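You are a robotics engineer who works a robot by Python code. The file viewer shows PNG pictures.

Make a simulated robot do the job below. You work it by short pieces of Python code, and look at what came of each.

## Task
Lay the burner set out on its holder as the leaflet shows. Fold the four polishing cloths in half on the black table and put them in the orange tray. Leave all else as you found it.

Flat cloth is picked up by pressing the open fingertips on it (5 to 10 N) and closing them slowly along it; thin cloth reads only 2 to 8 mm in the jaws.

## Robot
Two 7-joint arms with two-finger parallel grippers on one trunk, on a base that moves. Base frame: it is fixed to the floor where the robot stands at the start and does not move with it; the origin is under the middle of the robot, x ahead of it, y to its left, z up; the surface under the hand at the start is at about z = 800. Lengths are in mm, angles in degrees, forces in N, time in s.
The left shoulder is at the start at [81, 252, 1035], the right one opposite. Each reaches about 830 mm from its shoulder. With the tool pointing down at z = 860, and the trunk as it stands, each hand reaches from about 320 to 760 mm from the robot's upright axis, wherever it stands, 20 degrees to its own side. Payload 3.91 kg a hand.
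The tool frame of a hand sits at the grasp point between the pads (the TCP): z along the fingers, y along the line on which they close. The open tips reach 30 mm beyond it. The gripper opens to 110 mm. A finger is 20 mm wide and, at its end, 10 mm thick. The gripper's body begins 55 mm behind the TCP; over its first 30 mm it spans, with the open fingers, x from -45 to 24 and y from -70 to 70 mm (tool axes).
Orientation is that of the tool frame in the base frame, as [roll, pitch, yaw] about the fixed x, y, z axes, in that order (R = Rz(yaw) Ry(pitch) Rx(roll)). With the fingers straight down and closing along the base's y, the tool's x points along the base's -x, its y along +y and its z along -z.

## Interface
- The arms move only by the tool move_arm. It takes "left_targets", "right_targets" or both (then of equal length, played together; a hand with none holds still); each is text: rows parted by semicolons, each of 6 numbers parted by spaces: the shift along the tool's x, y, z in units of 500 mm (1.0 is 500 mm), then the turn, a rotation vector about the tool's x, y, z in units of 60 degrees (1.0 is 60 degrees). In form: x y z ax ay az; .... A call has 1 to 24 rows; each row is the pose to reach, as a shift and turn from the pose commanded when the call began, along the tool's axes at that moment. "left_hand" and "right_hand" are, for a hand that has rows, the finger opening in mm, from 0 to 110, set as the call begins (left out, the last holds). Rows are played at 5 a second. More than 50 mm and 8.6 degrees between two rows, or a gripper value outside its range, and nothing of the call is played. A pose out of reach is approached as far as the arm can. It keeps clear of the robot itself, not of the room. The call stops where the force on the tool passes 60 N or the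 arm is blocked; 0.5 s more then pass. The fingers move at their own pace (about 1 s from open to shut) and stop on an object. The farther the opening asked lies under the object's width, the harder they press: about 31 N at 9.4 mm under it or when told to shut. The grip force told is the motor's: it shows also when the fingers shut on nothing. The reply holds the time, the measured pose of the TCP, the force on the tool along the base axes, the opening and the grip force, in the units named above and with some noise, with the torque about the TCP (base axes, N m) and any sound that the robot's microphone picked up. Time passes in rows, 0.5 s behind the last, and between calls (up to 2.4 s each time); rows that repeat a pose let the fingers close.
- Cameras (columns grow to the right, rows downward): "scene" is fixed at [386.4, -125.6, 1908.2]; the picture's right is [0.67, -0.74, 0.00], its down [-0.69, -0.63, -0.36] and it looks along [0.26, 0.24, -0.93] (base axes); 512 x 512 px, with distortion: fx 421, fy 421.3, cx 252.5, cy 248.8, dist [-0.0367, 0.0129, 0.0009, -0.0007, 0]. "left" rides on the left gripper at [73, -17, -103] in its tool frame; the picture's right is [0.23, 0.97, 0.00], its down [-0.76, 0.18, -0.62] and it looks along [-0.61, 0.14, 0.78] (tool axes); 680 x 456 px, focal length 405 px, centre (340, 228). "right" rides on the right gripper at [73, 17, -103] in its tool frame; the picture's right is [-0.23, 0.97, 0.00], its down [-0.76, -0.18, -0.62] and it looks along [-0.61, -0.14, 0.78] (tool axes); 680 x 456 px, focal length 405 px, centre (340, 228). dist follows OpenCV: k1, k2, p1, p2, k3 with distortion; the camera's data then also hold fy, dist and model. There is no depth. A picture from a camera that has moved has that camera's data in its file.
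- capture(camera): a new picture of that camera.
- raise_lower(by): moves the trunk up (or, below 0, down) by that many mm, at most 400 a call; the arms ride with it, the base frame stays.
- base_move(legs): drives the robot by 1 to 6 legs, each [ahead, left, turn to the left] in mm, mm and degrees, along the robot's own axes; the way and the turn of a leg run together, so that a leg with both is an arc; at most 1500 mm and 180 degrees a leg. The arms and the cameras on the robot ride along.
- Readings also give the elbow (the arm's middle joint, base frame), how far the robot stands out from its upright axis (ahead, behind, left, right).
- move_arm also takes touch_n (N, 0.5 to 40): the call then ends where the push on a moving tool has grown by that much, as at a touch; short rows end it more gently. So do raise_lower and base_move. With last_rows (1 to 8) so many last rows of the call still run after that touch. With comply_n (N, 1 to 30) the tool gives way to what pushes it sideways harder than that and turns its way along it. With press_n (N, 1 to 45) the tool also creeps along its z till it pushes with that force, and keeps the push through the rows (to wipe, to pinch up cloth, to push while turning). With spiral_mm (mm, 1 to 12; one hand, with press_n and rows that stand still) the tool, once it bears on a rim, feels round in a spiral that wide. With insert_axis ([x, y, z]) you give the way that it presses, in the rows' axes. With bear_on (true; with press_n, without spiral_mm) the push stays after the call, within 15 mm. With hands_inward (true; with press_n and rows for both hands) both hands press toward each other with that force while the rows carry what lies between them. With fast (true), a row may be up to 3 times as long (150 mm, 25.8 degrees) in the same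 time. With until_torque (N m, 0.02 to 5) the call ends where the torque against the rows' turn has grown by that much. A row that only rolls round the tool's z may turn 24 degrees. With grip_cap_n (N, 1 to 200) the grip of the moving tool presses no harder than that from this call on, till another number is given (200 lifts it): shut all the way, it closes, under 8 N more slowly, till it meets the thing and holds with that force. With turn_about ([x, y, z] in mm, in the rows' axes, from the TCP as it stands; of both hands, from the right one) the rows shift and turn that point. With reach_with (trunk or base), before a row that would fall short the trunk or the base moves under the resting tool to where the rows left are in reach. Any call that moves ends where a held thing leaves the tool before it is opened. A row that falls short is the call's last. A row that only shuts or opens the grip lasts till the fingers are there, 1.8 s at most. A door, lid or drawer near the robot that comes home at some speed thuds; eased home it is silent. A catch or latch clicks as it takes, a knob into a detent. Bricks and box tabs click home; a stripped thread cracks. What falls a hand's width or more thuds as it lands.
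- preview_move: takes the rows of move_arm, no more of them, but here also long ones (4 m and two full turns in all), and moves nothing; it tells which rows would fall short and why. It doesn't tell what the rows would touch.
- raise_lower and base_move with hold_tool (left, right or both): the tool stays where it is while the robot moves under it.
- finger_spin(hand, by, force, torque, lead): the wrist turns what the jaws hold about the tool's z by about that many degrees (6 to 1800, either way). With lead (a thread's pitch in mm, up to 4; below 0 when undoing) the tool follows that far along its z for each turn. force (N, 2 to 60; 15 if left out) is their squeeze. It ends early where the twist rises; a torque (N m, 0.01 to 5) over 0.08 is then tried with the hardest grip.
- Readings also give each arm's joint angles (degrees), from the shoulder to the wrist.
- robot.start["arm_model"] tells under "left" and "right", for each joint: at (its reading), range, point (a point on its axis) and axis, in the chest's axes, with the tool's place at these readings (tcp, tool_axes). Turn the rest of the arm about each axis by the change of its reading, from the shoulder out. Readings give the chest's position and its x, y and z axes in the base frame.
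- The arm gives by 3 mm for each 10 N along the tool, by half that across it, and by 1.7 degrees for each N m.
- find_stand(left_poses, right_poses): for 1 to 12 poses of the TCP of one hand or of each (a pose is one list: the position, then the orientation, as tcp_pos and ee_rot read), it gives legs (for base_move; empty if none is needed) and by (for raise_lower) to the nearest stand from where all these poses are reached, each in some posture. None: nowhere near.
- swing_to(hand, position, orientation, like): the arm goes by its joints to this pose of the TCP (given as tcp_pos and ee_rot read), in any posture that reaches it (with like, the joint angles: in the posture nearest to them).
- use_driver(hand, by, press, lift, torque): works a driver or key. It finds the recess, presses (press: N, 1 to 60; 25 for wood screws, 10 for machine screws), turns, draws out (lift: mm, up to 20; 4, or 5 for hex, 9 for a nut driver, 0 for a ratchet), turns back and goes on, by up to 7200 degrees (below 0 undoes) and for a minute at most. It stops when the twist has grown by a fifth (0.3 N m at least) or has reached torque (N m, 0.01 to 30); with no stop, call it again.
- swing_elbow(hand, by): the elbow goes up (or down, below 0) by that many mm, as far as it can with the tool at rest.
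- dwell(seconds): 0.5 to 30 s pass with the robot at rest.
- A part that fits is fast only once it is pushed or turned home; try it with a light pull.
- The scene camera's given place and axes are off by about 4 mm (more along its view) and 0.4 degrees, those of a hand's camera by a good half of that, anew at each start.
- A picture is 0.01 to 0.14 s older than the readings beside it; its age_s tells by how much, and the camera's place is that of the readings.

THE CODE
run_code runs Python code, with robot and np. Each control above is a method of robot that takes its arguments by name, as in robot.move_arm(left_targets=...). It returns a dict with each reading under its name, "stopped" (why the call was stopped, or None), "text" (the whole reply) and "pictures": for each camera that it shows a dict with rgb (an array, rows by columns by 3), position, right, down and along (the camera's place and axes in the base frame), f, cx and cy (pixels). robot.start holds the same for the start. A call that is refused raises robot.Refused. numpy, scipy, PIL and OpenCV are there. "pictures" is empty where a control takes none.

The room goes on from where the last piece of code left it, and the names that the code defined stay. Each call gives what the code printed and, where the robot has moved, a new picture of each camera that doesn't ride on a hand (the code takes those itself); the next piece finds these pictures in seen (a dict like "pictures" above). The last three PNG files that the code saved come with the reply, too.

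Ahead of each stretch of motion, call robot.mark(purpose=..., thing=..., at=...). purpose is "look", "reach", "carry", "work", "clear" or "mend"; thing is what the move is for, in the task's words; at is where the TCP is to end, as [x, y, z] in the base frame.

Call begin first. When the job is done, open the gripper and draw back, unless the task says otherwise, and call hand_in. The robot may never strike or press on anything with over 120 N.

Request:
begin()

```text
The code runs in /workdir/runs/start0.
t: 0.0
left_tcp_pos: [411.5, 434.0, 1052.5]
left_ee_rot: [-179.8, -0.3, 179.9]
left_force: [0.0, 0.0, 0.0]
left_moment: [0.0, 0.0, 0.0]
left_width: 110.0
left_grip_force: 0.2
left_joint angles: [23.2, 113.9, 30.4, 106.5, 118.6, -100.1, 27.6]
left_elbow: [134.3, 550.0, 1175.9]
right_tcp_pos: [507.8, 25.8, 1002.2]
right_ee_rot: [-179.6, 0.0, 179.7]
right_force: [0.0, 0.0, 0.0]
right_moment: [0.0, 0.0, 0.0]
right_width: 110.0
right_grip_force: 0.1
right_joint angles: [142.2, 6.0, -87.3, 78.6, -73.0, 98.3, -105.4]
right_elbow: [398.1, -257.0, 1141.1]
trunk travel left (down, up): [-296.0, 219.0]
robot x, y, heading: [-2.6, 1.8, 0.2]
stands out: [550.0, 320.0, 630.0, 320.0]
chest position: [64.6, 0.1, 1045.9]
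chest axes: [[0.8306, 0.0, -0.5569], [0.0, 1.0, 0.0], [0.5569, 0.0, 0.8306]]
at 0 s; pictures: scene
```

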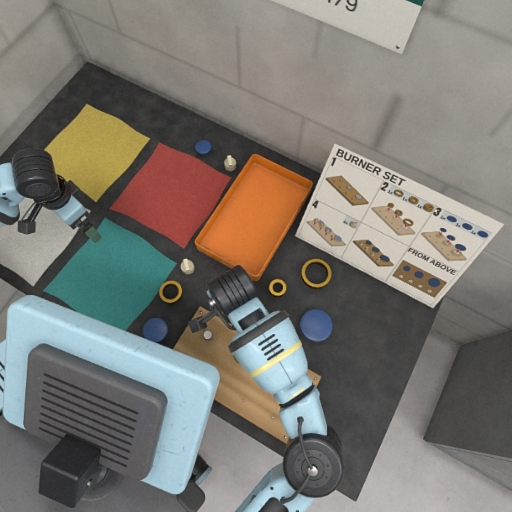

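```python
import numpy as np, cv2, os
from PIL import Image
print(robot.start.keys())
print(robot.start['arm_model'])
P={}
for c in ['scene','left','right']:
    r=robot.capture(camera=c)
    P[c]=r['pictures'][c]
    print({k:v for k,v in P[c].items() if k!='rgb'})
Image.fromarray(P['scene']['rgb']).resize((1536,1536),Image.LANCZOS).save('s0.png')
Image.fromarray(P['left']['rgb']).resize((1360,912),Image.LANCZOS).save('l0.png')
Image.fromarray(P['right']['rgb']).resize((1360,912),Image.LANCZOS).save('r0.png')
print(os.getcwd())
```

```text
dict_keys(['stopped', 'text', 't', 'left_tcp_pos', 'left_ee_rot', 'left_force', 'left_moment', 'left_width', 'left_grip_force', 'left_joint angles', 'left_elbow', 'right_tcp_pos', 'right_ee_rot', 'right_force', 'right_moment', 'right_width', 'right_grip_force', 'right_joint angles', 'right_elbow', 'trunk travel left (down, up)', 'robot x, y, heading', 'stands out', 'chest position', 'chest axes', 'pictures', 'arm_model'])
{'left': {'at': [23.22, 113.88, 30.44, 106.47, 118.57, -100.06, 27.56], 'range': [[-66.0, 170.0], [-23.0, 147.0], [-147.0, 147.0], [2.0, 144.0], [-164.0, 164.0], [-115.0, 115.0], [-172.0, 172.0]], 'point': [[20.0, 182.0, 0.0], [20.0, 252.0, 0.0], [4.1, 343.3, 37.1], [-14.8, 550.2, 146.8], [47.7, 529.9, 225.8], [179.3, 434.7, 357.1], [209.6, 434.4, 311.3]], 'axis': [[0.0, -1.0, 0.0], [0.919, 0.0, 0.3943], [0.1596, -0.9144, -0.3721], [0.7764, 0.3491, -0.5248], [-0.63, 0.4559, -0.6287], [-0.3887, -0.8859, -0.253], [-0.5519, 0.004, 0.8339]], 'slides': [False, False, False, False, False, False, False], 'tcp': [284.2, 433.9, 198.7], 'tool_axes': [[-0.8339, 0.0013, -0.5519], [0.0033, 1.0, -0.0026], [0.5519, -0.004, -0.8339]]}, 'right': {'at': [142.16, 5.99, -87.27, 78.6, -72.98, 98.31, -105.44], 'range': [[-66.0, 170.0], [-23.0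, 147.0], [-147.0, 147.0], [2.0, 144.0], [-164.0, 164.0], [-115.0, 115.0], [-172.0, 172.0]], 'point': [[20.0, -182.0, 0.0], [20.0, -252.0, 0.0], [80.9, -262.4, 78.4], [223.8, -256.9, 264.7], [256.0, -172.2, 313.2], [286.6, 26.9, 368.5], [317.2, 26.5, 322.8]], 'axis': [[0.0, -1.0, 0.0], [0.7897, 0.0, -0.6134], [0.6101, -0.1044, 0.7854], [-0.7919, -0.0473, 0.6088], [0.1465, 0.9532, 0.2646], [-0.7987, 0.2718, -0.5369], [0.5563, -0.0065, -0.8309]], 'slides': [False, False, False, False, False, False, False], 'tcp': [392.3, 25.7, 210.6], 'tool_axes': [[-0.8309, 0.0058, -0.5564], [0.0084, 1.0, -0.0022], [0.5563, -0.0065, -0.8309]]}}
{'position': array([ 386.4, -125.6, 1908.2]), 'right': array([ 0.6744, -0.7384,  0.    ]), 'down': array([-0.69  , -0.6302, -0.356 ]), 'along': array([ 0.2629,  0.2401, -0.9345]), 'f': 421.0, 'cx': 252.5, 'cy': 248.8, 'fy': 421.3, 'dist': array([-0.0367,  0.0129,  0.0009, -0.0007,  0.    ]), 'model': 'radial', 'age_s': 0.021}
{'position': array([ 338.8,  417. , 1154.5]), 'right': array([-0.2254,  0.9742, -0.0043]), 'down': array([0.7643, 0.1797, 0.6192]), 'along': array([ 0.604 ,  0.1364, -0.7852]), 'f': 404.8, 'cx': 340.0, 'cy': 228.0, 'age_s': 0.017}
{'position': array([ 434.8,   42.4, 1104.3]), 'right': array([ 0.2333,  0.9724, -0.0073]), 'down': array([ 0.7597, -0.1776,  0.6256]), 'along': array([ 0.607 , -0.1514, -0.7801]), 'f': 404.8, 'cx': 340.0, 'cy': 228.0, 'age_s': 0.018}
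/workdir/runs/start0
at 0 s; pictures: s0.png, l0.png, r0.png
```

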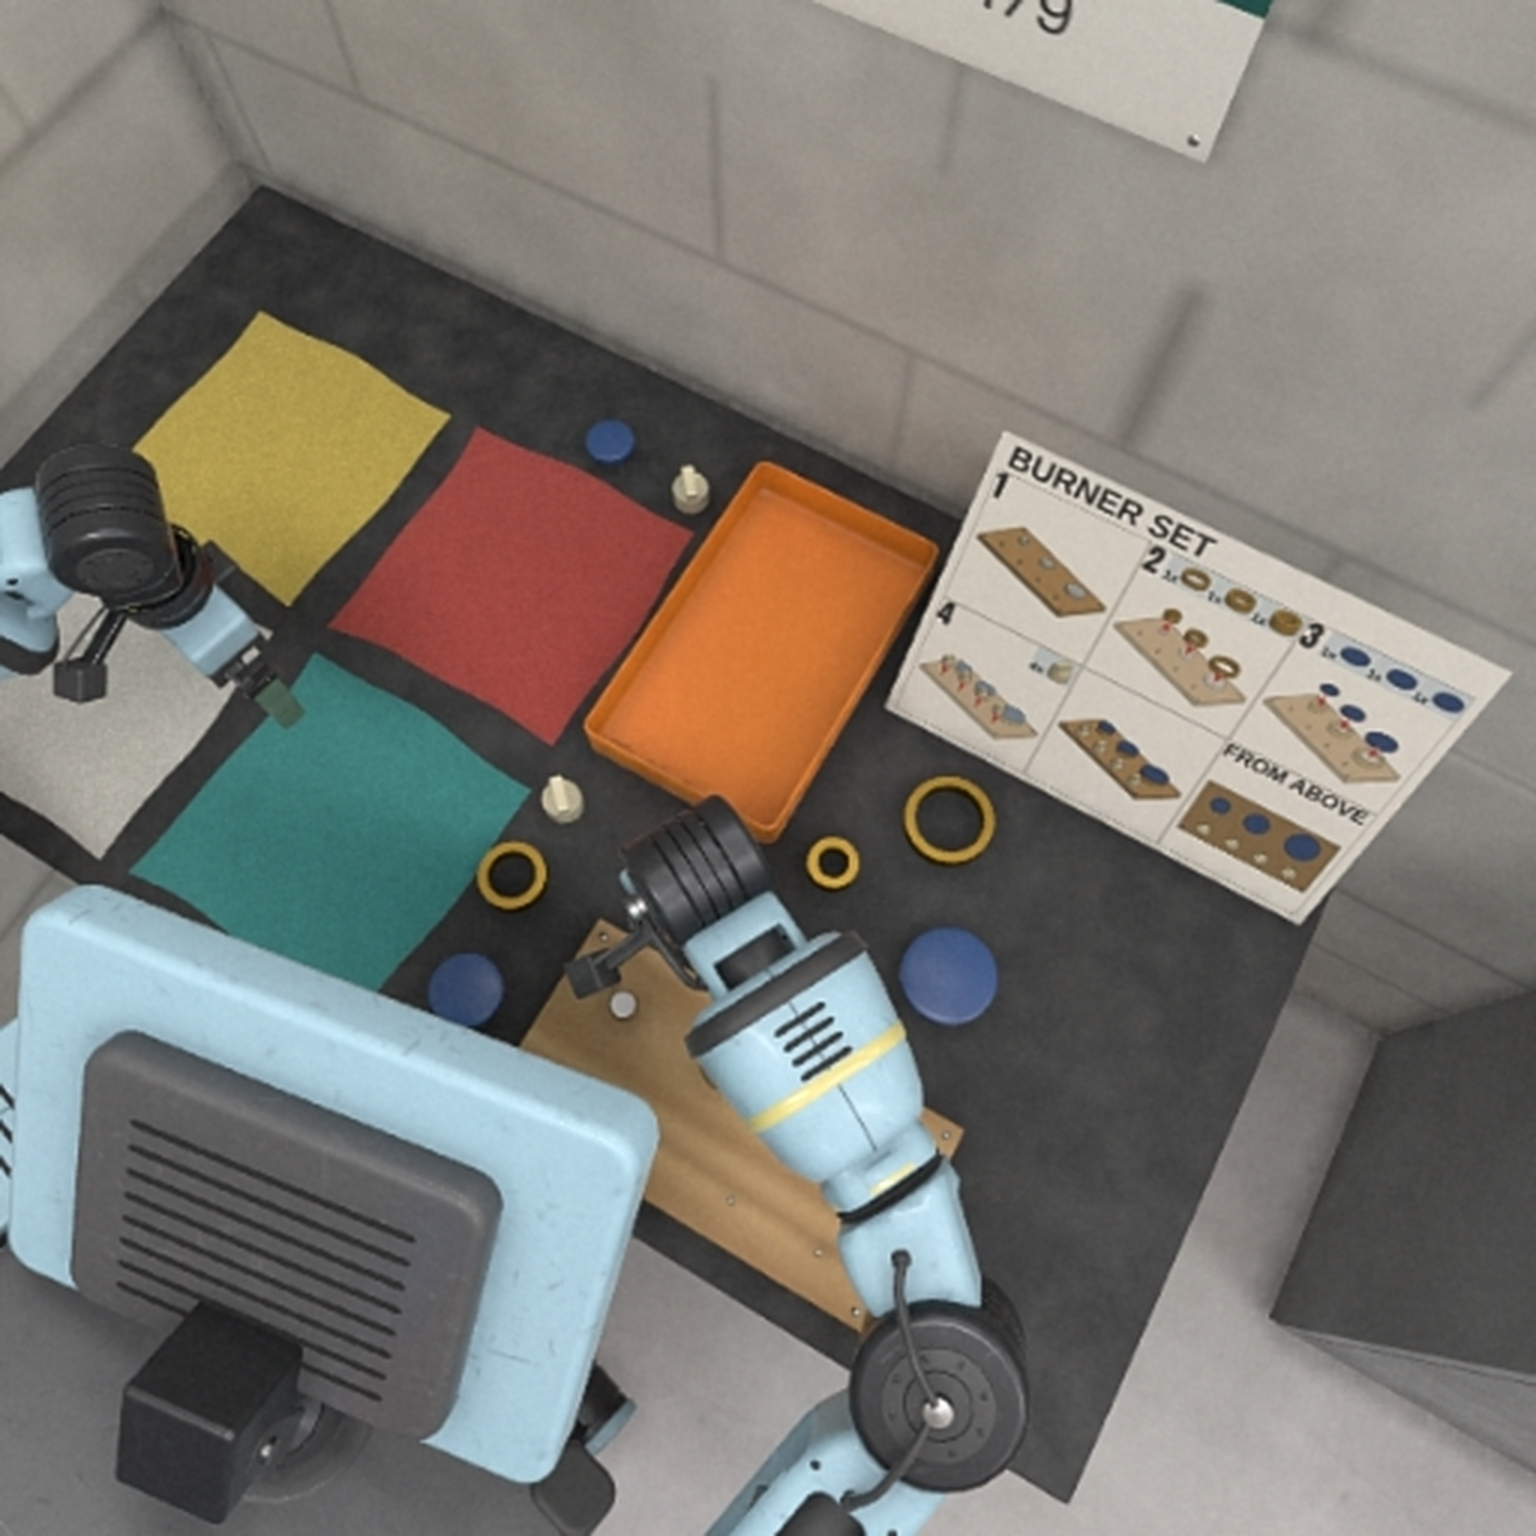

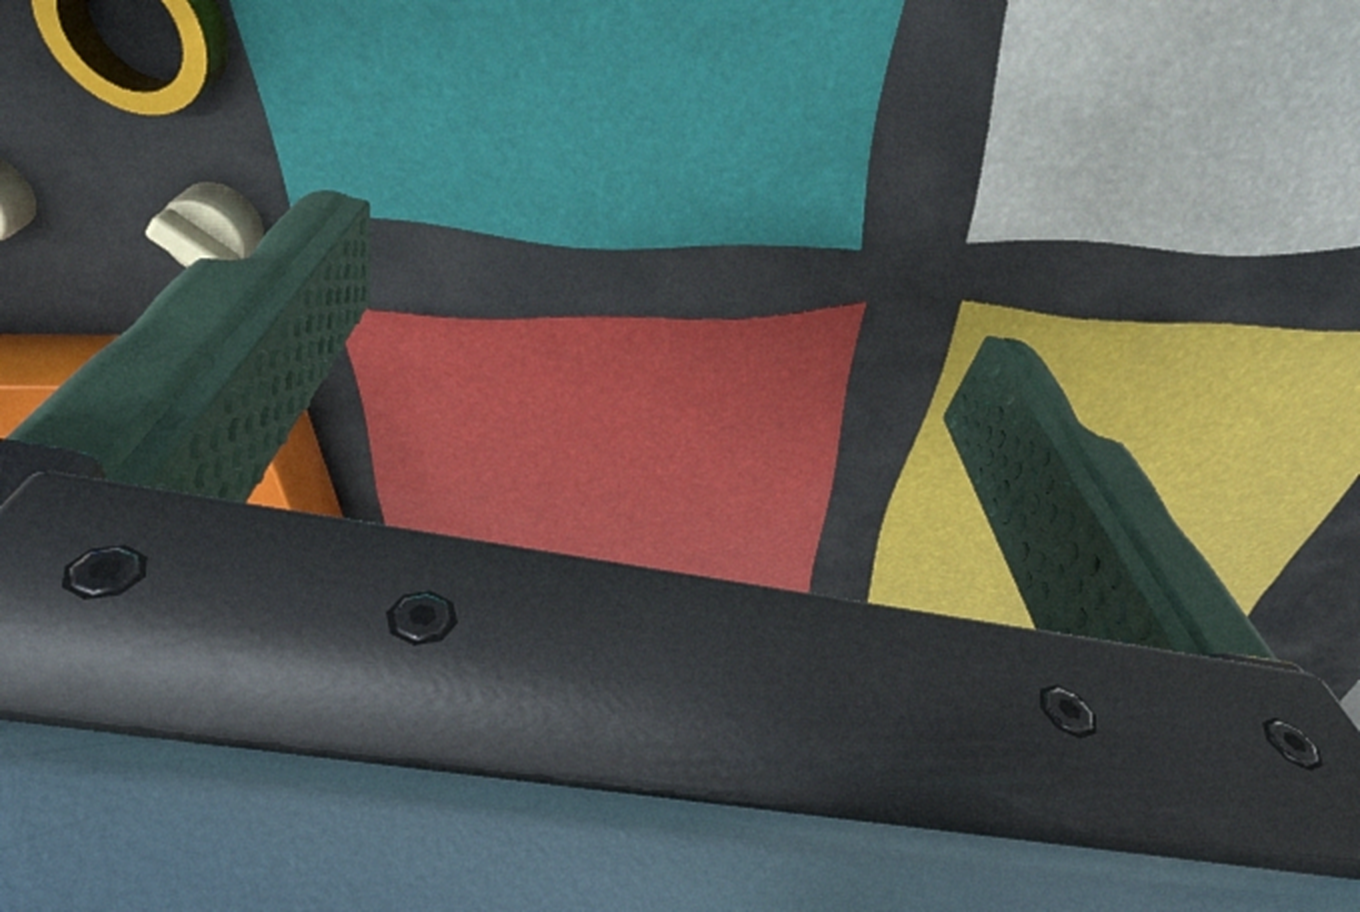

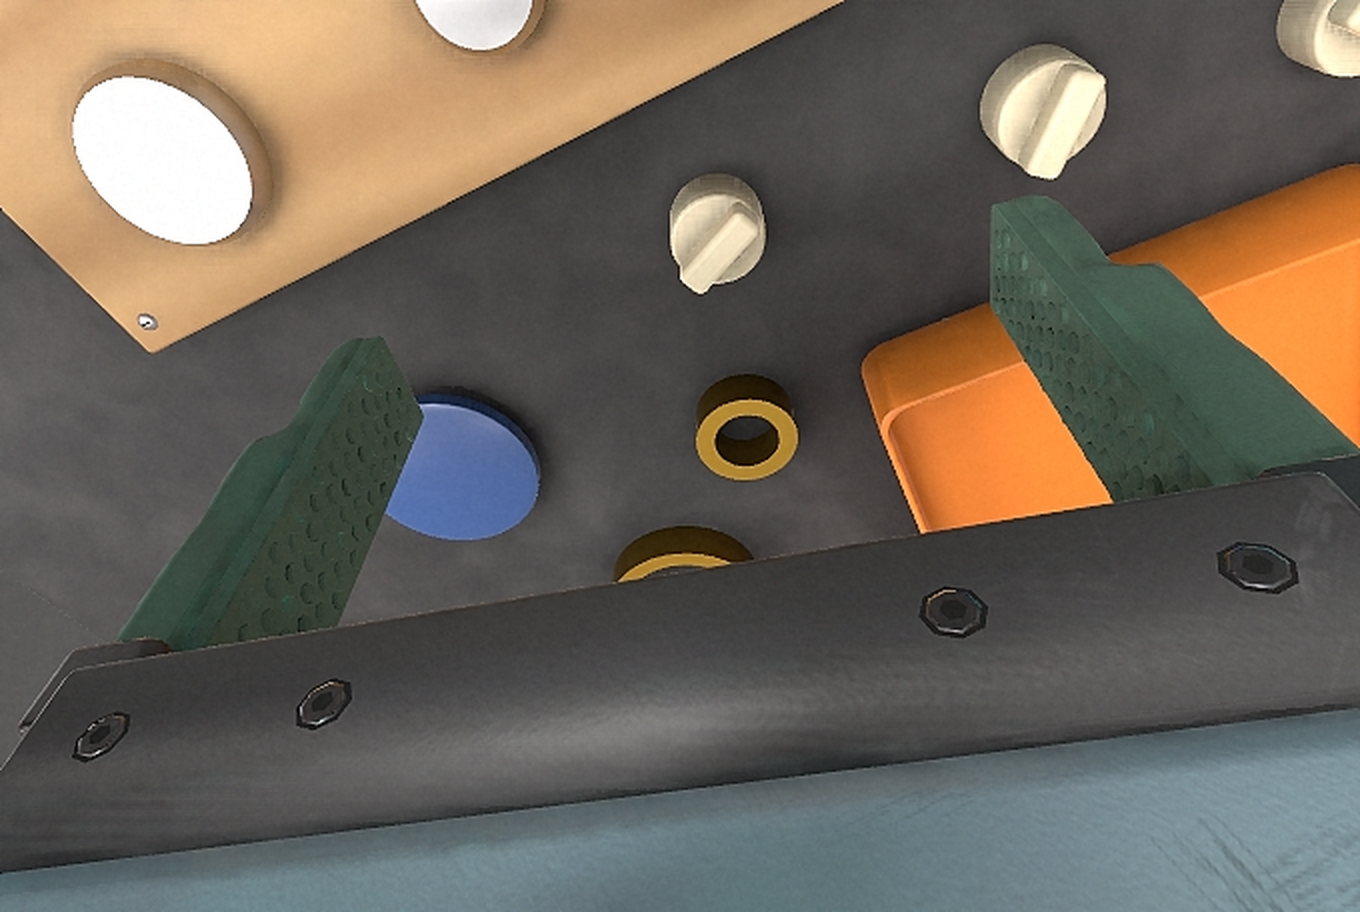

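```python
def avg(c,n=8):
    ims=[robot.capture(camera=c)['pictures'][c] for _ in range(n)]
    p=dict(ims[-1]); p['rgb']=np.mean([i['rgb'].astype(float) for i in ims],0).round().astype(np.uint8); return p
S0=avg('scene',12)
im=S0['rgb']
src=np.float32([[1003,431],[1512,670],[1299,924],[886,708]])/3-0.33
dst=np.float32([[20,20],[1480,20],[1480,1020],[20,1020]])
H=cv2.getPerspectiveTransform(src,dst)
w=cv2.warpPerspective(im,H,(1500,1040),flags=cv2.INTER_LANCZOS4)
g=cv2.GaussianBlur(w,(0,0),8); w2=cv2.addWeighted(w,1.7,g,-0.7,0)
Image.fromarray(w2).save('leaf.png')
def ray(p,u,v):
    x=(u-p['cx'])/p['f']; y=(v-p['cy'])/p.get('fy',p['f'])
    if 'dist' in p:
        K=np.array([[p['f'],0,p['cx']],[0,p['fy'],p['cy']],[0,0,1]])
        x,y=cv2.undistortPoints(np.array([[[u,v]]],float),K,np.array(p['dist'],float))[0,0]
    d=np.array(p['along'])+x*np.array(p['right'])+y*np.array(p['down'])
    return np.array(p['position']),d/np.linalg.norm(d)
def bp(p,u,v,z=800):
    o,d=ray(p,u,v); return o+d*(z-o[2])/d[2]
def proj(p,X):
    X=np.atleast_2d(np.array(X,float))-np.array(p['position'])
    M=np.array([p['right'],p['down'],p['along']]); c=X@np.linalg.inv(M)
    x=c[:,0]/c[:,2]; y=c[:,1]/c[:,2]
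    if 'dist' in p:
        k1,k2,p1,p2,k3=p['dist']; r2=x*x+y*y; f=1+k1*r2+k2*r2*r2+k3*r2**3
        x,y=x*f+2*p1*x*y+p2*(r2+2*x*x), y*f+p1*(r2+2*y*y)+2*p2*x*y
    return np.stack([p['cx']+p['f']*x,p['cy']+p.get('fy',p['f'])*y],1)
def ortho(p,x0,x1,y0,y1,z=800,s=1.5,grid=50,name=None):
    # picture: up=+x, left=+y
    W=int((y1-y0)*s);Hh=int((x1-x0)*s)
    jj,ii=np.meshgrid(np.arange(W),np.arange(Hh))
    X=np.stack([x1-ii/s,y1-jj/s,np.full(ii.shape,z,float)],-1).reshape(-1,3)
    uv=proj(p,X).reshape(Hh,W,2).astype(np.float32)
    o=cv2.remap(p['rgb'],uv[...,0],uv[...,1],cv2.INTER_CUBIC)
    if grid:
        o2=o.copy()
        for x in range(int(np.ceil(x0/grid))*grid,int(x1)+1,grid):
            i=int(round((x1-x)*s)); cv2.line(o2,(0,i),(W,i),(255,255,255),1); cv2.putText(o,str(x),(2,i-2),0,0.45,(0,255,0),1);cv2.putText(o2,str(x),(2,i-2),0,0.45,(0,255,0),1)
        for y in range(int(np.ceil(y0/grid))*grid,int(y1)+1,grid):
            j=int(round((y1-y)*s)); cv2.line(o2,(j,0),(j,Hh),(255,255,255),1); cv2.putText(o,str(y),(j+2,12),0,0.45,(0,255,0),1);cv2.putText(o2,str(y),(j+2,12),0,0.45,(0,255,0),1)
        o=cv2.addWeighted(o,0.7,o2,0.3,0)
    if name: Image.fromarray(o).save(name)
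    return o
_=ortho(S0,200,1100,-550,900,800,1.1,name='o.png')
```

```text
at 0 s; pictures: leaf.png, o.png
```

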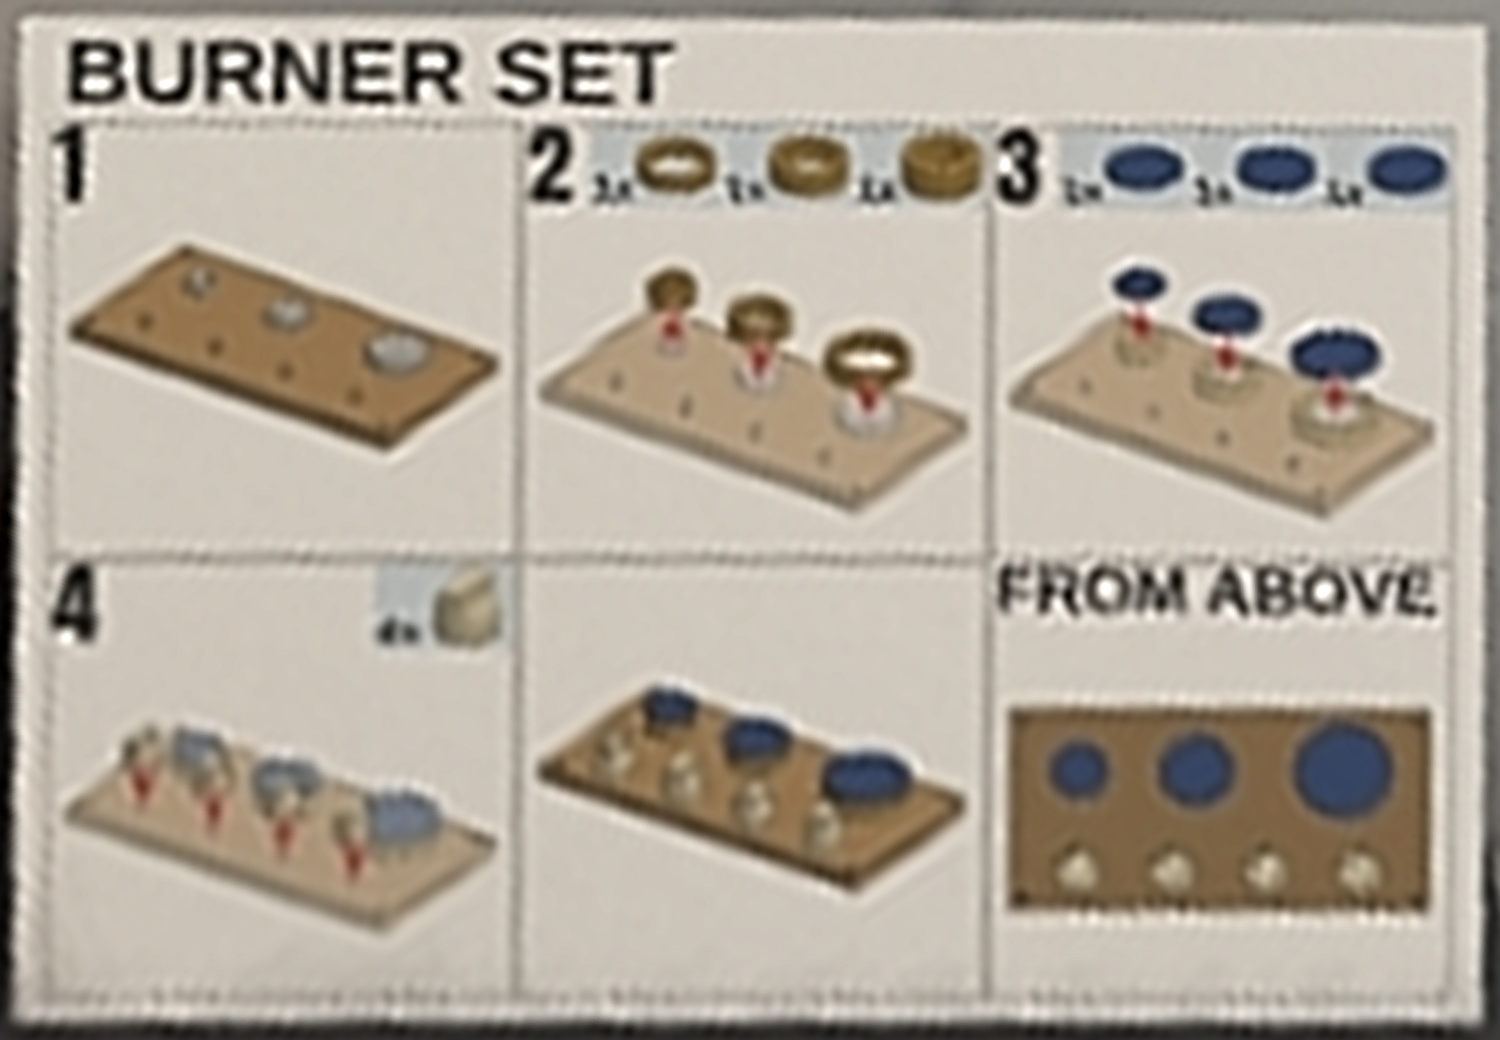

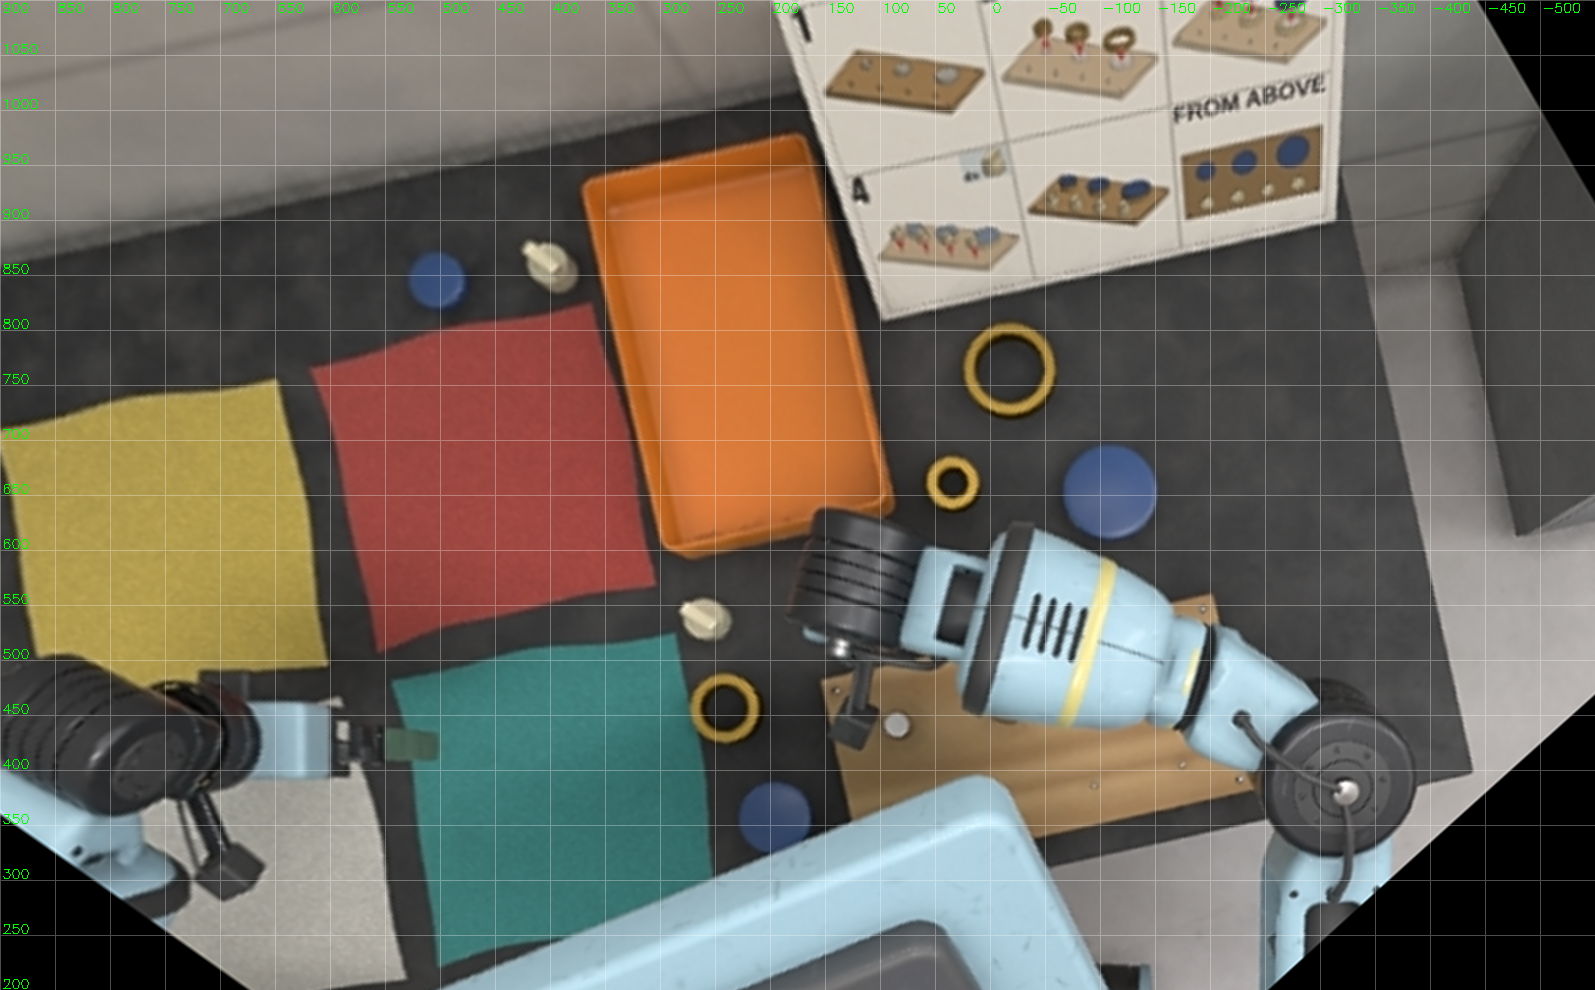

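```python
L0=avg('left',4); R0=avg('right',4)
def tri(obs):
    A=np.zeros((3,3));b=np.zeros(3);rs=[]
    for p,u,v in obs:
        o,d=ray(p,u,v); M=np.eye(3)-np.outer(d,d); A+=M;b+=M@o; rs.append((o,M))
    X=np.linalg.solve(A,b); return X.round(1),[round(float(np.linalg.norm(M@(X-o))),1) for o,M in rs]
def s3(u,v): return (S0,(u+.5)/3-.5,(v+.5)/3-.5)
def h2(p,u,v): return (p,(u+.5)/2-.5,(v+.5)/2-.5)
print('teal',tri([s3(315,652),h2(L0,861,249)]))
print('red',tri([s3(327,625),h2(L0,866,302)]))
print('yel',tri([s3(289,606),h2(L0,962,300)]))
print('small ring top',tri([s3(833,862),h2(R0,747,439)]))
print('screw',tri([s3(946,1135),h2(R0,147,322)]))
print('corner',tri([s3(964,1130),h2(R0,152,352)]))
print('knob bar',tri([s3(560,792),h2(L0,183,238)]))
for n,(u,v) in dict(tab_bl=(261,186),tab_fr=(1068,1501),tab_r=(1322,906),tab_f=(636,1237),tab_l=(0,468),tab_f2=(50,878),tab_b=(950,515),leaf_l=(886,708),leaf_r=(1299,924)).items():
    print(n,bp(*s3(u,v)).round(0))
for nm,pos in dict(smallcap=[845,503,815],knob=[845,400,825],bigring=[765,-18,825],yel=[750,650,830],yel2=[700,900,830],grey=[200,800,830]).items():
    for h in ['left','right']:
        try:
            r=robot.find_stand(**{h+'_poses':[pos+[180,0,180]]})
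            print(nm,h,r['text'] if isinstance(r,dict) and 'text' in r else r)
        except Exception as e: print(nm,h,e)
_=ortho(S0,50,1100,-500,1200,800,0.9,name='o.png')
Image.fromarray(S0['rgb'][290:512,100:360]).resize((1300,1110),Image.LANCZOS).save('c.png')
```

```text
teal (array([476.7, 536.3, 803.2]), [6.2, 6.2])
red (array([504. , 551.2, 798.7]), [7.1, 7.1])
yel (array([494.2, 599.9, 791.5]), [6.5, 6.5])
small ring top (array([652.3,  24.4, 825.9]), [6.5, 6.5])
screw (array([ 538.9, -192.3,  833.2]), [3.2, 3.2])
corner (array([ 552.2, -201. ,  830.6]), [3.3, 3.3])
knob bar (array([528.2, 248. , 835.6]), [9.1, 9.1])
tab_bl [ 822. 1045.  800.]
tab_fr [ 400. -438.  800.]
tab_r [ 929. -320.  800.]
tab_f [313. -57. 800.]
tab_l [396. 951. 800.]
tab_f2 [169. 550. 800.]
tab_b [1015.  186.  800.]
leaf_l [810.  97. 800.]
leaf_r [ 901. -314.  800.]
smallcap left legs: [[75.0, 225.0, 0.0], [0.0, 0.0, -30.0]]
by: 0.0
smallcap right legs: [[75.0, 300.0, 0.0], [0.0, 0.0, 60.0]]
by: 100.0
knob left legs: [[150.0, 0.0, 0.0], [0.0, 0.0, -15.0]]
by: 0.0
knob right legs: [[75.0, 300.0, 0.0], [0.0, 0.0, 60.0]]
by: 100.0
bigring left legs: [[150.0, -75.0, 0.0], [0.0, 0.0, -15.0]]
by: 0.0
bigring right legs: [[150.0, 0.0, 0.0], [0.0, 0.0, 15.0]]
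by: 0.0
yel left legs: [[150.0, 225.0, 0.0]]
by: 0.0
yel right legs: [[0.0, 525.0, 0.0], [0.0, 0.0, 60.0]]
by: 0.0
yel2 left legs: [[75.0, 525.0, 0.0], [0.0, 0.0, -15.0]]
by: 100.0
yel2 right legs: [[0.0, 450.0, 0.0], [0.0, 0.0, 90.0]]
by: 100.0
grey left legs: [[0.0, 75.0, 0.0]]
by: 0.0
grey right legs: [[0.0, 525.0, 0.0], [0.0, 0.0, 30.0]]
by: 0.0
at 0 s; pictures: scene, o.png, c.png
```

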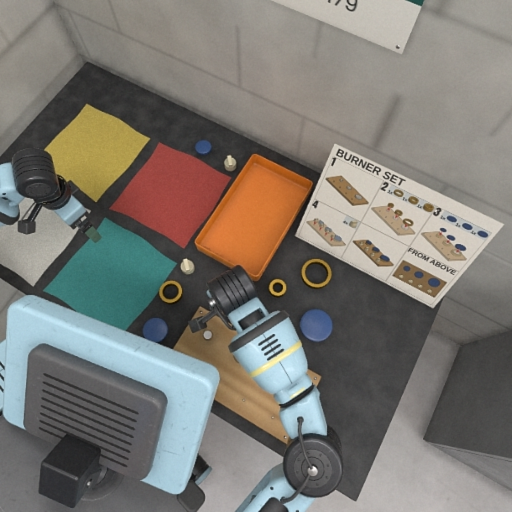

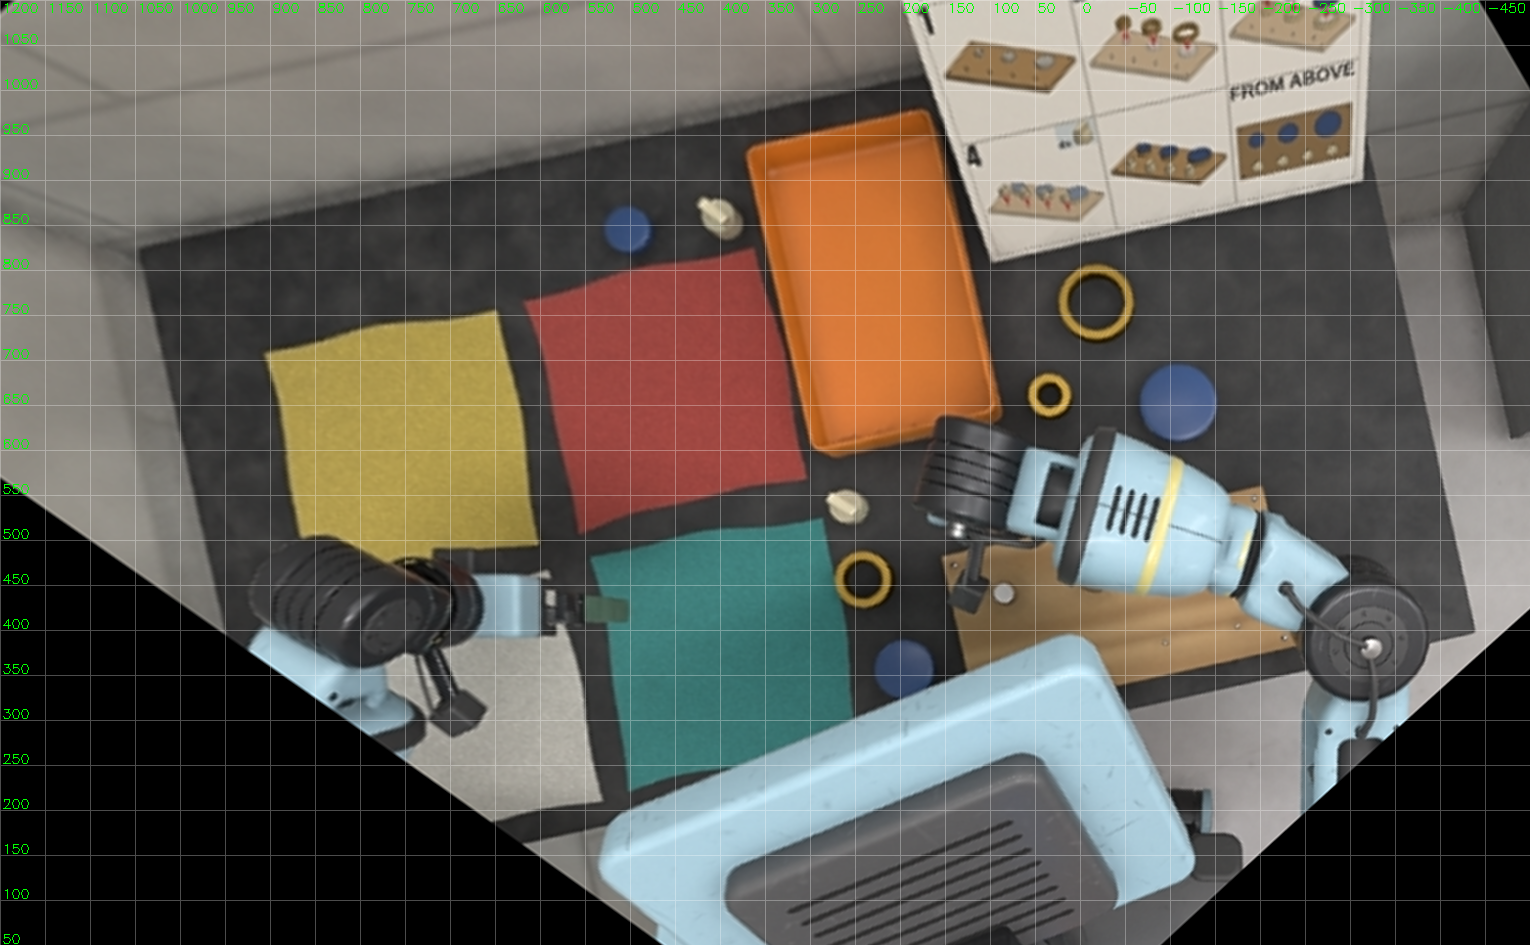

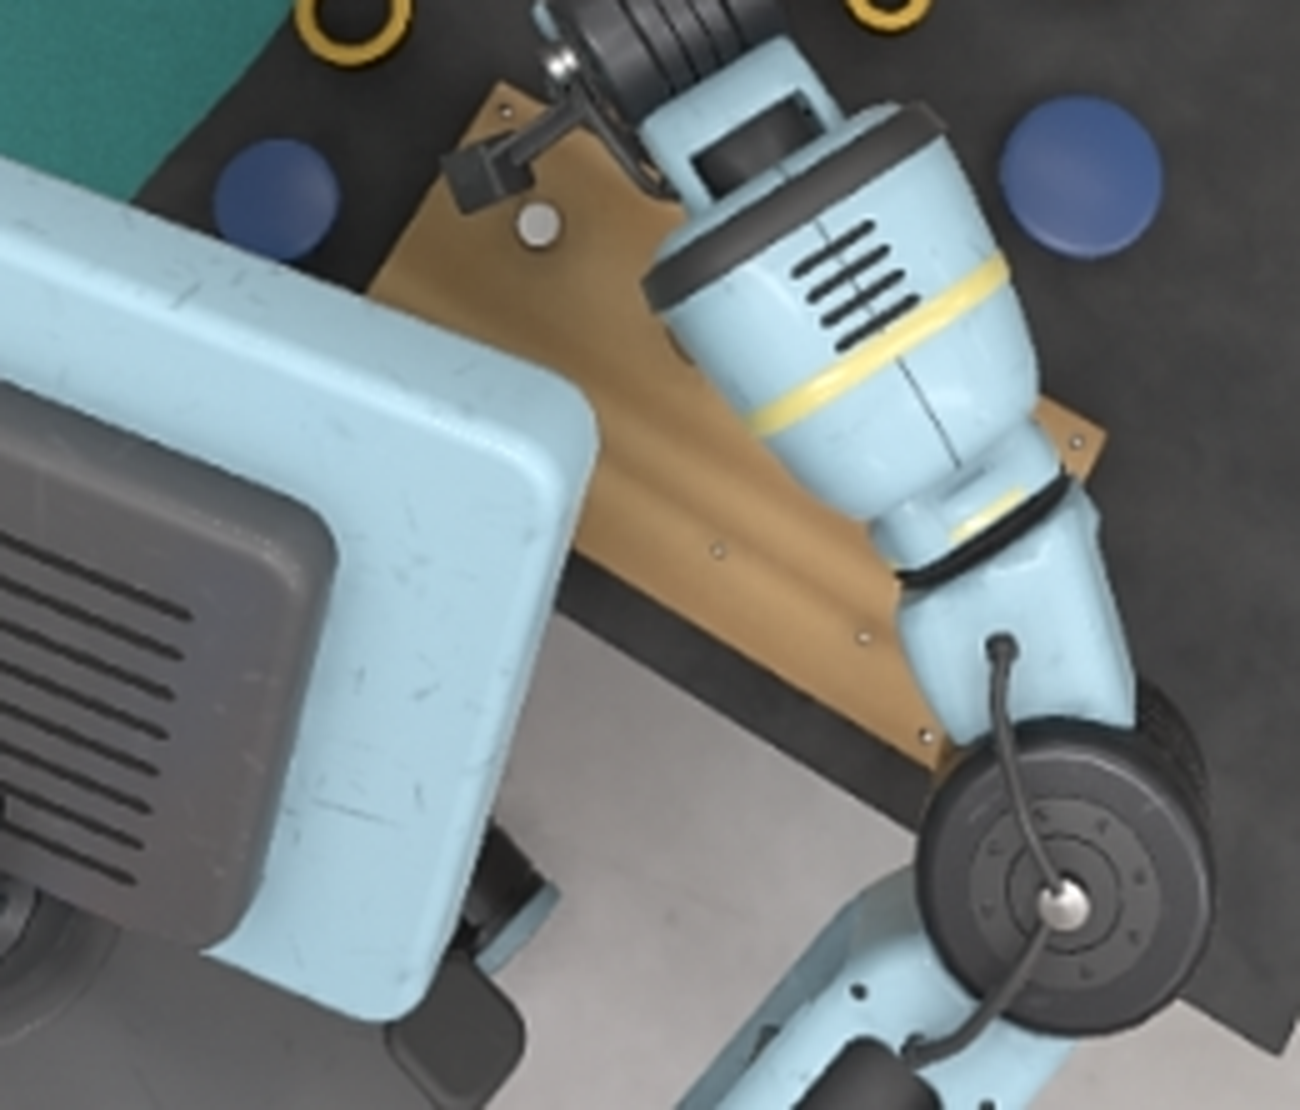

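```python
from scipy.spatial.transform import Rotation as Rot, Slerp
from scipy.optimize import least_squares
ST={k:v for k,v in robot.start.items() if k not in('pictures',)}
def Rm(rpy): return Rot.from_euler('xyz',rpy,degrees=True).as_matrix()
def rpy(R): return Rot.from_matrix(R).as_euler('xyz',degrees=True)
def Rz(a): return Rot.from_euler('z',a,degrees=True).as_matrix()
def Ry(a): return Rot.from_euler('y',a,degrees=True).as_matrix()
def Rx(a): return Rot.from_euler('x',a,degrees=True).as_matrix()
RD=Rm([180,0,180])
def Rt(yaw=0,lean=0,side=0):
    # yaw about vertical (0: camera toward robot, closing along y); lean>0: fingers point forward
    return Rz(yaw)@Ry(-lean)@Rx(side)@RD
TH=12.5
def T2B(u,v,z=800):
    c,s=np.cos(np.radians(TH)),np.sin(np.radians(TH)); return np.array([u*c-v*s,u*s+v*c,z])
def B2T(p):
    c,s=np.cos(np.radians(TH)),np.sin(np.radians(TH)); return np.array([p[0]*c+p[1]*s,-p[0]*s+p[1]*c,p[2] if len(p)>2 else 0]).round(1)
def pose6(p,R): return [float(a) for a in list(p)+list(rpy(R))]
def fs(l=None,r=None):
    kw={}
    if l: kw['left_poses']=[pose6(*a) for a in l]
    if r: kw['right_poses']=[pose6(*a) for a in r]
    try: return robot.find_stand(**kw)['text'].replace('\n',' ')
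    except Exception as e: return str(e)
R_=Rt(TH)
rA=[(T2B(737,-186,835),R_),(T2B(645,-114,835),R_),(T2B(611,-248,835),R_),(T2B(450,-233,860),R_),(T2B(447,-17,860),R_)]
lA=[(T2B(491,130,835),R_),(T2B(388,109,835),R_),(T2B(451,-115,860),R_)]
pins=[(T2B(355,v,860),R_) for v in(-18,-97,-176,-258)]
print(fs(r=rA)); print(fs(l=lA,r=rA)); print(fs(r=rA+pins)); print(fs(r=pins)); print(fs(l=pins[:2]));print(fs(l=lA))
print('all right',fs(r=rA+lA))
print('far',fs(l=[(T2B(927,304,835),R_)],r=[(T2B(909,198,850),R_)]))
for ln in(0,15,30,45): print('far lean',ln,fs(l=[(T2B(927,304,835),Rt(TH,ln)),(T2B(909,198,850),Rt(TH,ln))]))
def rowstr(p0,R0,poses):
    out=[]
    for p,R in poses:
        s=R0.T@(np.array(p,float)-p0)/500; a=Rot.from_matrix(R0.T@R).as_rotvec(degrees=True)/60
        out.append(' '.join('%.5f'%x for x in list(s)+list(a)))
    return '; '.join(out)
def cur(h): return np.array(ST[h+'_tcp_pos'],float),Rm(ST[h+'_ee_rot'])
def prev(h,poses):
    try: return robot.preview_move(**{h+'_targets':rowstr(*cur(h),poses)})['text']
    except Exception as e: return str(e)
for ln,yw in((0,12),(15,20),(25,20),(35,20)): print(ln,prev('right',[(T2B(737,-186,835),Rt(yw,ln))]))
print(prev('right',[(T2B(645,-114,835),R_)]))
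print(prev('right',pins))
print(prev('left',lA+pins[:2]))
```

```text
legs: [[150.0, 150.0, 0.0]] by: 0.0
legs: [[75.0, 0.0, 0.0], [0.0, 0.0, 15.0]] by: 0.0
legs: [[75.0, 75.0, 0.0], [0.0, 0.0, 30.0]] by: 200.0
legs: [] by: 0.0
legs: [] by: 0.0
legs: [] by: 100.0
all right legs: [[75.0, 75.0, 0.0], [0.0, 0.0, 15.0]] by: 0.0
far legs: None by: None
far lean 0 legs: [[150.0, 150.0, 0.0], [0.0, 0.0, -15.0]] by: 100.0
far lean 15 legs: [[75.0, 225.0, 0.0], [0.0, 0.0, -30.0]] by: 0.0
far lean 30 legs: [[150.0, 0.0, 0.0], [0.0, 0.0, -15.0]] by: 0.0
far lean 45 legs: [[150.0, 75.0, 0.0]] by: 0.0
0 right hand would fall short: row 1 (row 1: the arm is stretched; short by 109.0 mm and 5.0 degrees; no clear posture reaches the last pose from here; it does with the base 200.0 mm ahead and 0.0 to the left; with reach_with the robot looks for a place from which the rows are in reach)
15 right hand would fall short: row 1 (row 1: the arm is stretched; short by 44.0 mm and 4.0 degrees; no clear posture reaches the last pose from here; it does with the base 100.0 mm ahead and 0.0 to the left; it does with the tool turned by [10.0, -28.0, 0.0] degrees about the base axes; with reach_with the robot looks for a place from which the rows are in reach)
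25 every row is in reach
35 every row is in reach
every row is in reach
every row is in reach
left hand would fall short: row 3, 4, 5 (row 3: joint 2 at its end (1 is at the shoulder); short by 133.0 mm and 0.0 degrees; another posture of the arm reaches the last pose; with reach_with the robot looks for a place from which the rows are in reach)
at 0 s; pictures: scene
```

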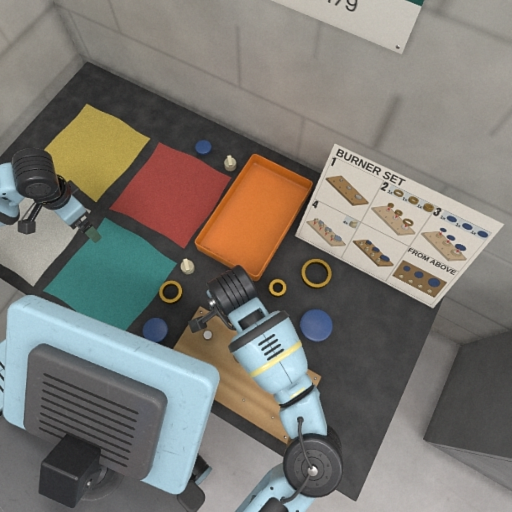

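```python
AM=robot.start['arm_model']
def fk_chest(h,q):
    m=AM[h]; R=np.eye(3); t=np.zeros(3); pts=[]
    for i in range(7):
        a=np.array(m['axis'][i],float); a/=np.linalg.norm(a); p=np.array(m['point'][i],float)
        pts.append(R@p+t)
        Ri=Rot.from_rotvec(a*np.radians(q[i]-m['at'][i])).as_matrix()
        t=R@(p-Ri@p)+t; R=R@Ri
    return R@np.array(m['tcp'])+t, R@np.array(m['tool_axes']).T, pts
def chest_now(): return np.array(ST['chest position'],float),np.array(ST['chest axes'],float).T
def fk(h,q,ch=None):
    c,C=ch or chest_now(); p,R,pts=fk_chest(h,q); return c+C@p,C@R,[c+C@x for x in pts]
for h in('left','right'):
    p,R,pts=fk(h,ST[h+'_joint angles']); print(p.round(1),rpy(R).round(1),np.round(pts))
for u in (800,850,900,950,1000,1050):
    s=fs(l=[(T2B(u,300,835),R_)],r=[(T2B(u,-200,835),R_)]); print(u,s)
for u in (850,900,950,1000):
    s=fs(l=[(T2B(u,500,835),R_)],r=[(T2B(u,0,835),R_)]); print(u,s)
for ln in (0,10,20,30):
    print(ln,fs(l=[(T2B(927,304,835),Rt(TH-15,ln))],r=[(T2B(909,198,850),Rt(TH+15,ln))]))
```

```text
[ 411.1  433.9 1052.3] [-179.8   -0.5  179.9] [[  81.  182. 1035.]
 [  81.  252. 1035.]
 [  89.  343. 1074.]
 [ 134.  550. 1176.]
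 [ 230.  530. 1207.]
 [ 413.  435. 1242.]
 [ 412.  434. 1187.]]
[ 507.9   25.7 1002.5] [-179.6    0.   179.6] [[  81. -182. 1035.]
 [  81. -252. 1035.]
 [ 175. -262. 1066.]
 [ 398. -257. 1141.]
 [ 452. -172. 1164.]
 [ 508.   27. 1193.]
 [ 508.   27. 1138.]]
800 legs: [[225.0, 0.0, 0.0], [0.0, 0.0, 15.0]] by: 0.0
850 legs: [[225.0, 150.0, 0.0], [0.0, 0.0, 15.0]] by: 100.0
900 legs: [[225.0, 150.0, 0.0], [0.0, 0.0, 15.0]] by: 100.0
950 legs: None by: None
1000 legs: None by: None
1050 legs: None by: None
850 legs: [[150.0, 300.0, 0.0], [0.0, 0.0, 15.0]] by: 0.0
900 legs: None by: None
950 legs: None by: None
1000 legs: None by: None
0 legs: None by: None
10 legs: None by: None
20 legs: None by: None
30 legs: [[225.0, 150.0, 0.0], [0.0, 0.0, 15.0]] by: 100.0
at 0 s; pictures: scene
```

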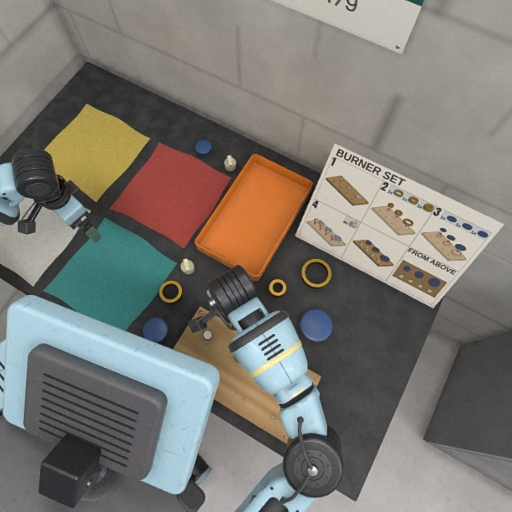

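```python
def base_now(): return np.array(ST['robot x, y, heading'],float)
def emul(poses,stand):
    # poses (base frame) as seen from a stand (x,y,heading) -> equivalent poses for the present stand
    b=base_now(); out=[]
    for p,R in poses:
        loc=Rz(-stand[2])@(np.array(p,float)-[stand[0],stand[1],0])
        out.append((Rz(b[2])@loc+[b[0],b[1],0],Rz(b[2]-stand[2])@R))
    return out
def standT(u,v,hd): p=T2B(u,v); return [p[0],p[1],TH+hd]
up=lambda p,d: np.array(p,float)+[0,0,d]
seq=[T2B(737,-186,835),T2B(450,-233,850),T2B(645,-114,835),T2B(447,-17,850),T2B(491,130,835),T2B(451,-115,850),T2B(611,-248,835),T2B(450,-233,870),T2B(388,109,835),T2B(451,-115,870)]
for st in [(90,50,3),(80,30,10),(70,30,15),(60,50,20),(100,0,0)]:
    print(st,prev('right',emul([(p,Rt(TH+10)) for p in seq],standT(*st)))[:420])
print(fs(l=[(T2B(927,304,835),Rt(TH)),(T2B(909,198,850),Rt(TH)),(T2B(447,-17,870),Rt(TH-40)),(T2B(355,-18,870),Rt(TH))],r=[(T2B(562,-99,850),Rt(TH)),(T2B(559,30,850),Rt(TH))]+pins[1:]))
# leaflet plane
bl=bp(*s3(886,708),803); br=bp(*s3(1299,924),803)
def f(x):
    return np.r_[proj(S0,bl+x)[0]-s3(1003,431)[1:],proj(S0,br+x)[0]-s3(1512,670)[1:]]
s=least_squares(f,[150,30,250]); LU=s.x; print(bl,br,LU,np.linalg.norm(LU),s.fun)
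def leafpt(a,b): return bl+(br-bl)*(a-20)/1460+LU*(1020-b)/1000
LP=np.array([leafpt(1075,870),leafpt(1360,870),leafpt(465,610),leafpt(610,755),leafpt(825,825),leafpt(140,750)])
print(LP.round())
CAM={}
for h,p in(('left',L0),('right',R0)):
    p0,R0_=cur(h); CAM[h]=(R0_.T@(p['position']-p0),R0_.T@np.array([p['right'],p['down'],p['along']]).T); print(CAM[h])
def camat(h,p,R):
    t,M=CAM[h]; A=R@M; return dict(position=p+R@t,right=A[:,0],down=A[:,1],along=A[:,2],f=404.8,cx=340,cy=228)
for p,yw,ln in [([720,-50,960],0,25),([700,-60,980],5,25),([730,-60,950],0,35)]:
    print(p,yw,ln,proj(camat('right',np.array(p,float),Rt(yw,ln)),np.r_[LP,[T2B(737,-186,825)]]).round().tolist())
```

```text
(90, 50, 3) every row is in reach
(80, 30, 10) right hand would fall short: row 2, 8, 9 (row 2: joint 4 at its end (1 is at the shoulder); short by 11.0 mm and 0.0 degrees; another posture of the arm reaches the last pose; with reach_with the robot looks for a place from which the rows are in reach)
(70, 30, 15) right hand would fall short: row 2, 6, 8, 9, 10 (row 2: joint 4 at its end (1 is at the shoulder); short by 20.0 mm and 0.0 degrees; the last pose is in reach with the trunk moved by 50.0 mm; with reach_with the robot looks for a place from which the rows are in reach)
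(60, 50, 20) right hand would fall short: row 2, 6, 8, 9, 10 (row 2: joint 4 at its end (1 is at the shoulder); short by 22.0 mm and 0.0 degrees; the last pose is in reach with the trunk moved by 100.0 mm; with reach_with the robot looks for a place from which the rows are in reach)
(100, 0, 0) every row is in reach
legs: [[150.0, 75.0, 0.0], [0.0, 0.0, -15.0]] by: 100.0
[808.37240997  96.02976538 803.        ] [ 899.12294914 -312.99496509  803.        ] [145.20971379  32.99565972 262.7111971 ] 301.97971392110895 [ 0.19412646 -0.41347027 -0.18430494  0.38389936]
[[ 896. -195.  842.]
 [ 913. -274.  842.]
 [ 896.  -15.  911.]
 [ 884.  -61.  873.]
 [ 887. -123.  854.]
 [ 855.   71.  874.]]
(array([  73.20329085,  -17.48146851, -101.55770018]), array([[ 0.22707433, -0.76073262, -0.60786402],
       [ 0.97381835,  0.17885723,  0.14018292],
       [ 0.00208978, -0.62381984,  0.7815434 ]]))
(array([  73.08591633,   15.50436521, -102.21073081]), array([[-2.28205351e-01, -7.60619493e-01, -6.07784404e-01],
       [ 9.73635458e-01, -1.77983049e-01, -1.42770001e-01],
       [ 5.02809686e-04, -6.24372670e-01,  7.81115750e-01]]))
[720, -50, 960] 0 25 [[210.0, 217.0], [141.0, 241.0], [431.0, 254.0], [362.0, 213.0], [285.0, 209.0], [551.0, 158.0], [385.0, 18.0]]
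[700, -60, 980] 5 25 [[208.0, 203.0], [136.0, 224.0], [418.0, 244.0], [356.0, 204.0], [283.0, 198.0], [527.0, 162.0], [392.0, 28.0]]
[730, -60, 950] 0 35 [[204.0, 180.0], [131.0, 205.0], [440.0, 218.0], [367.0, 176.0], [284.0, 172.0], [573.0, 117.0], [401.0, -40.0]]
at 0 s; pictures: scene
```

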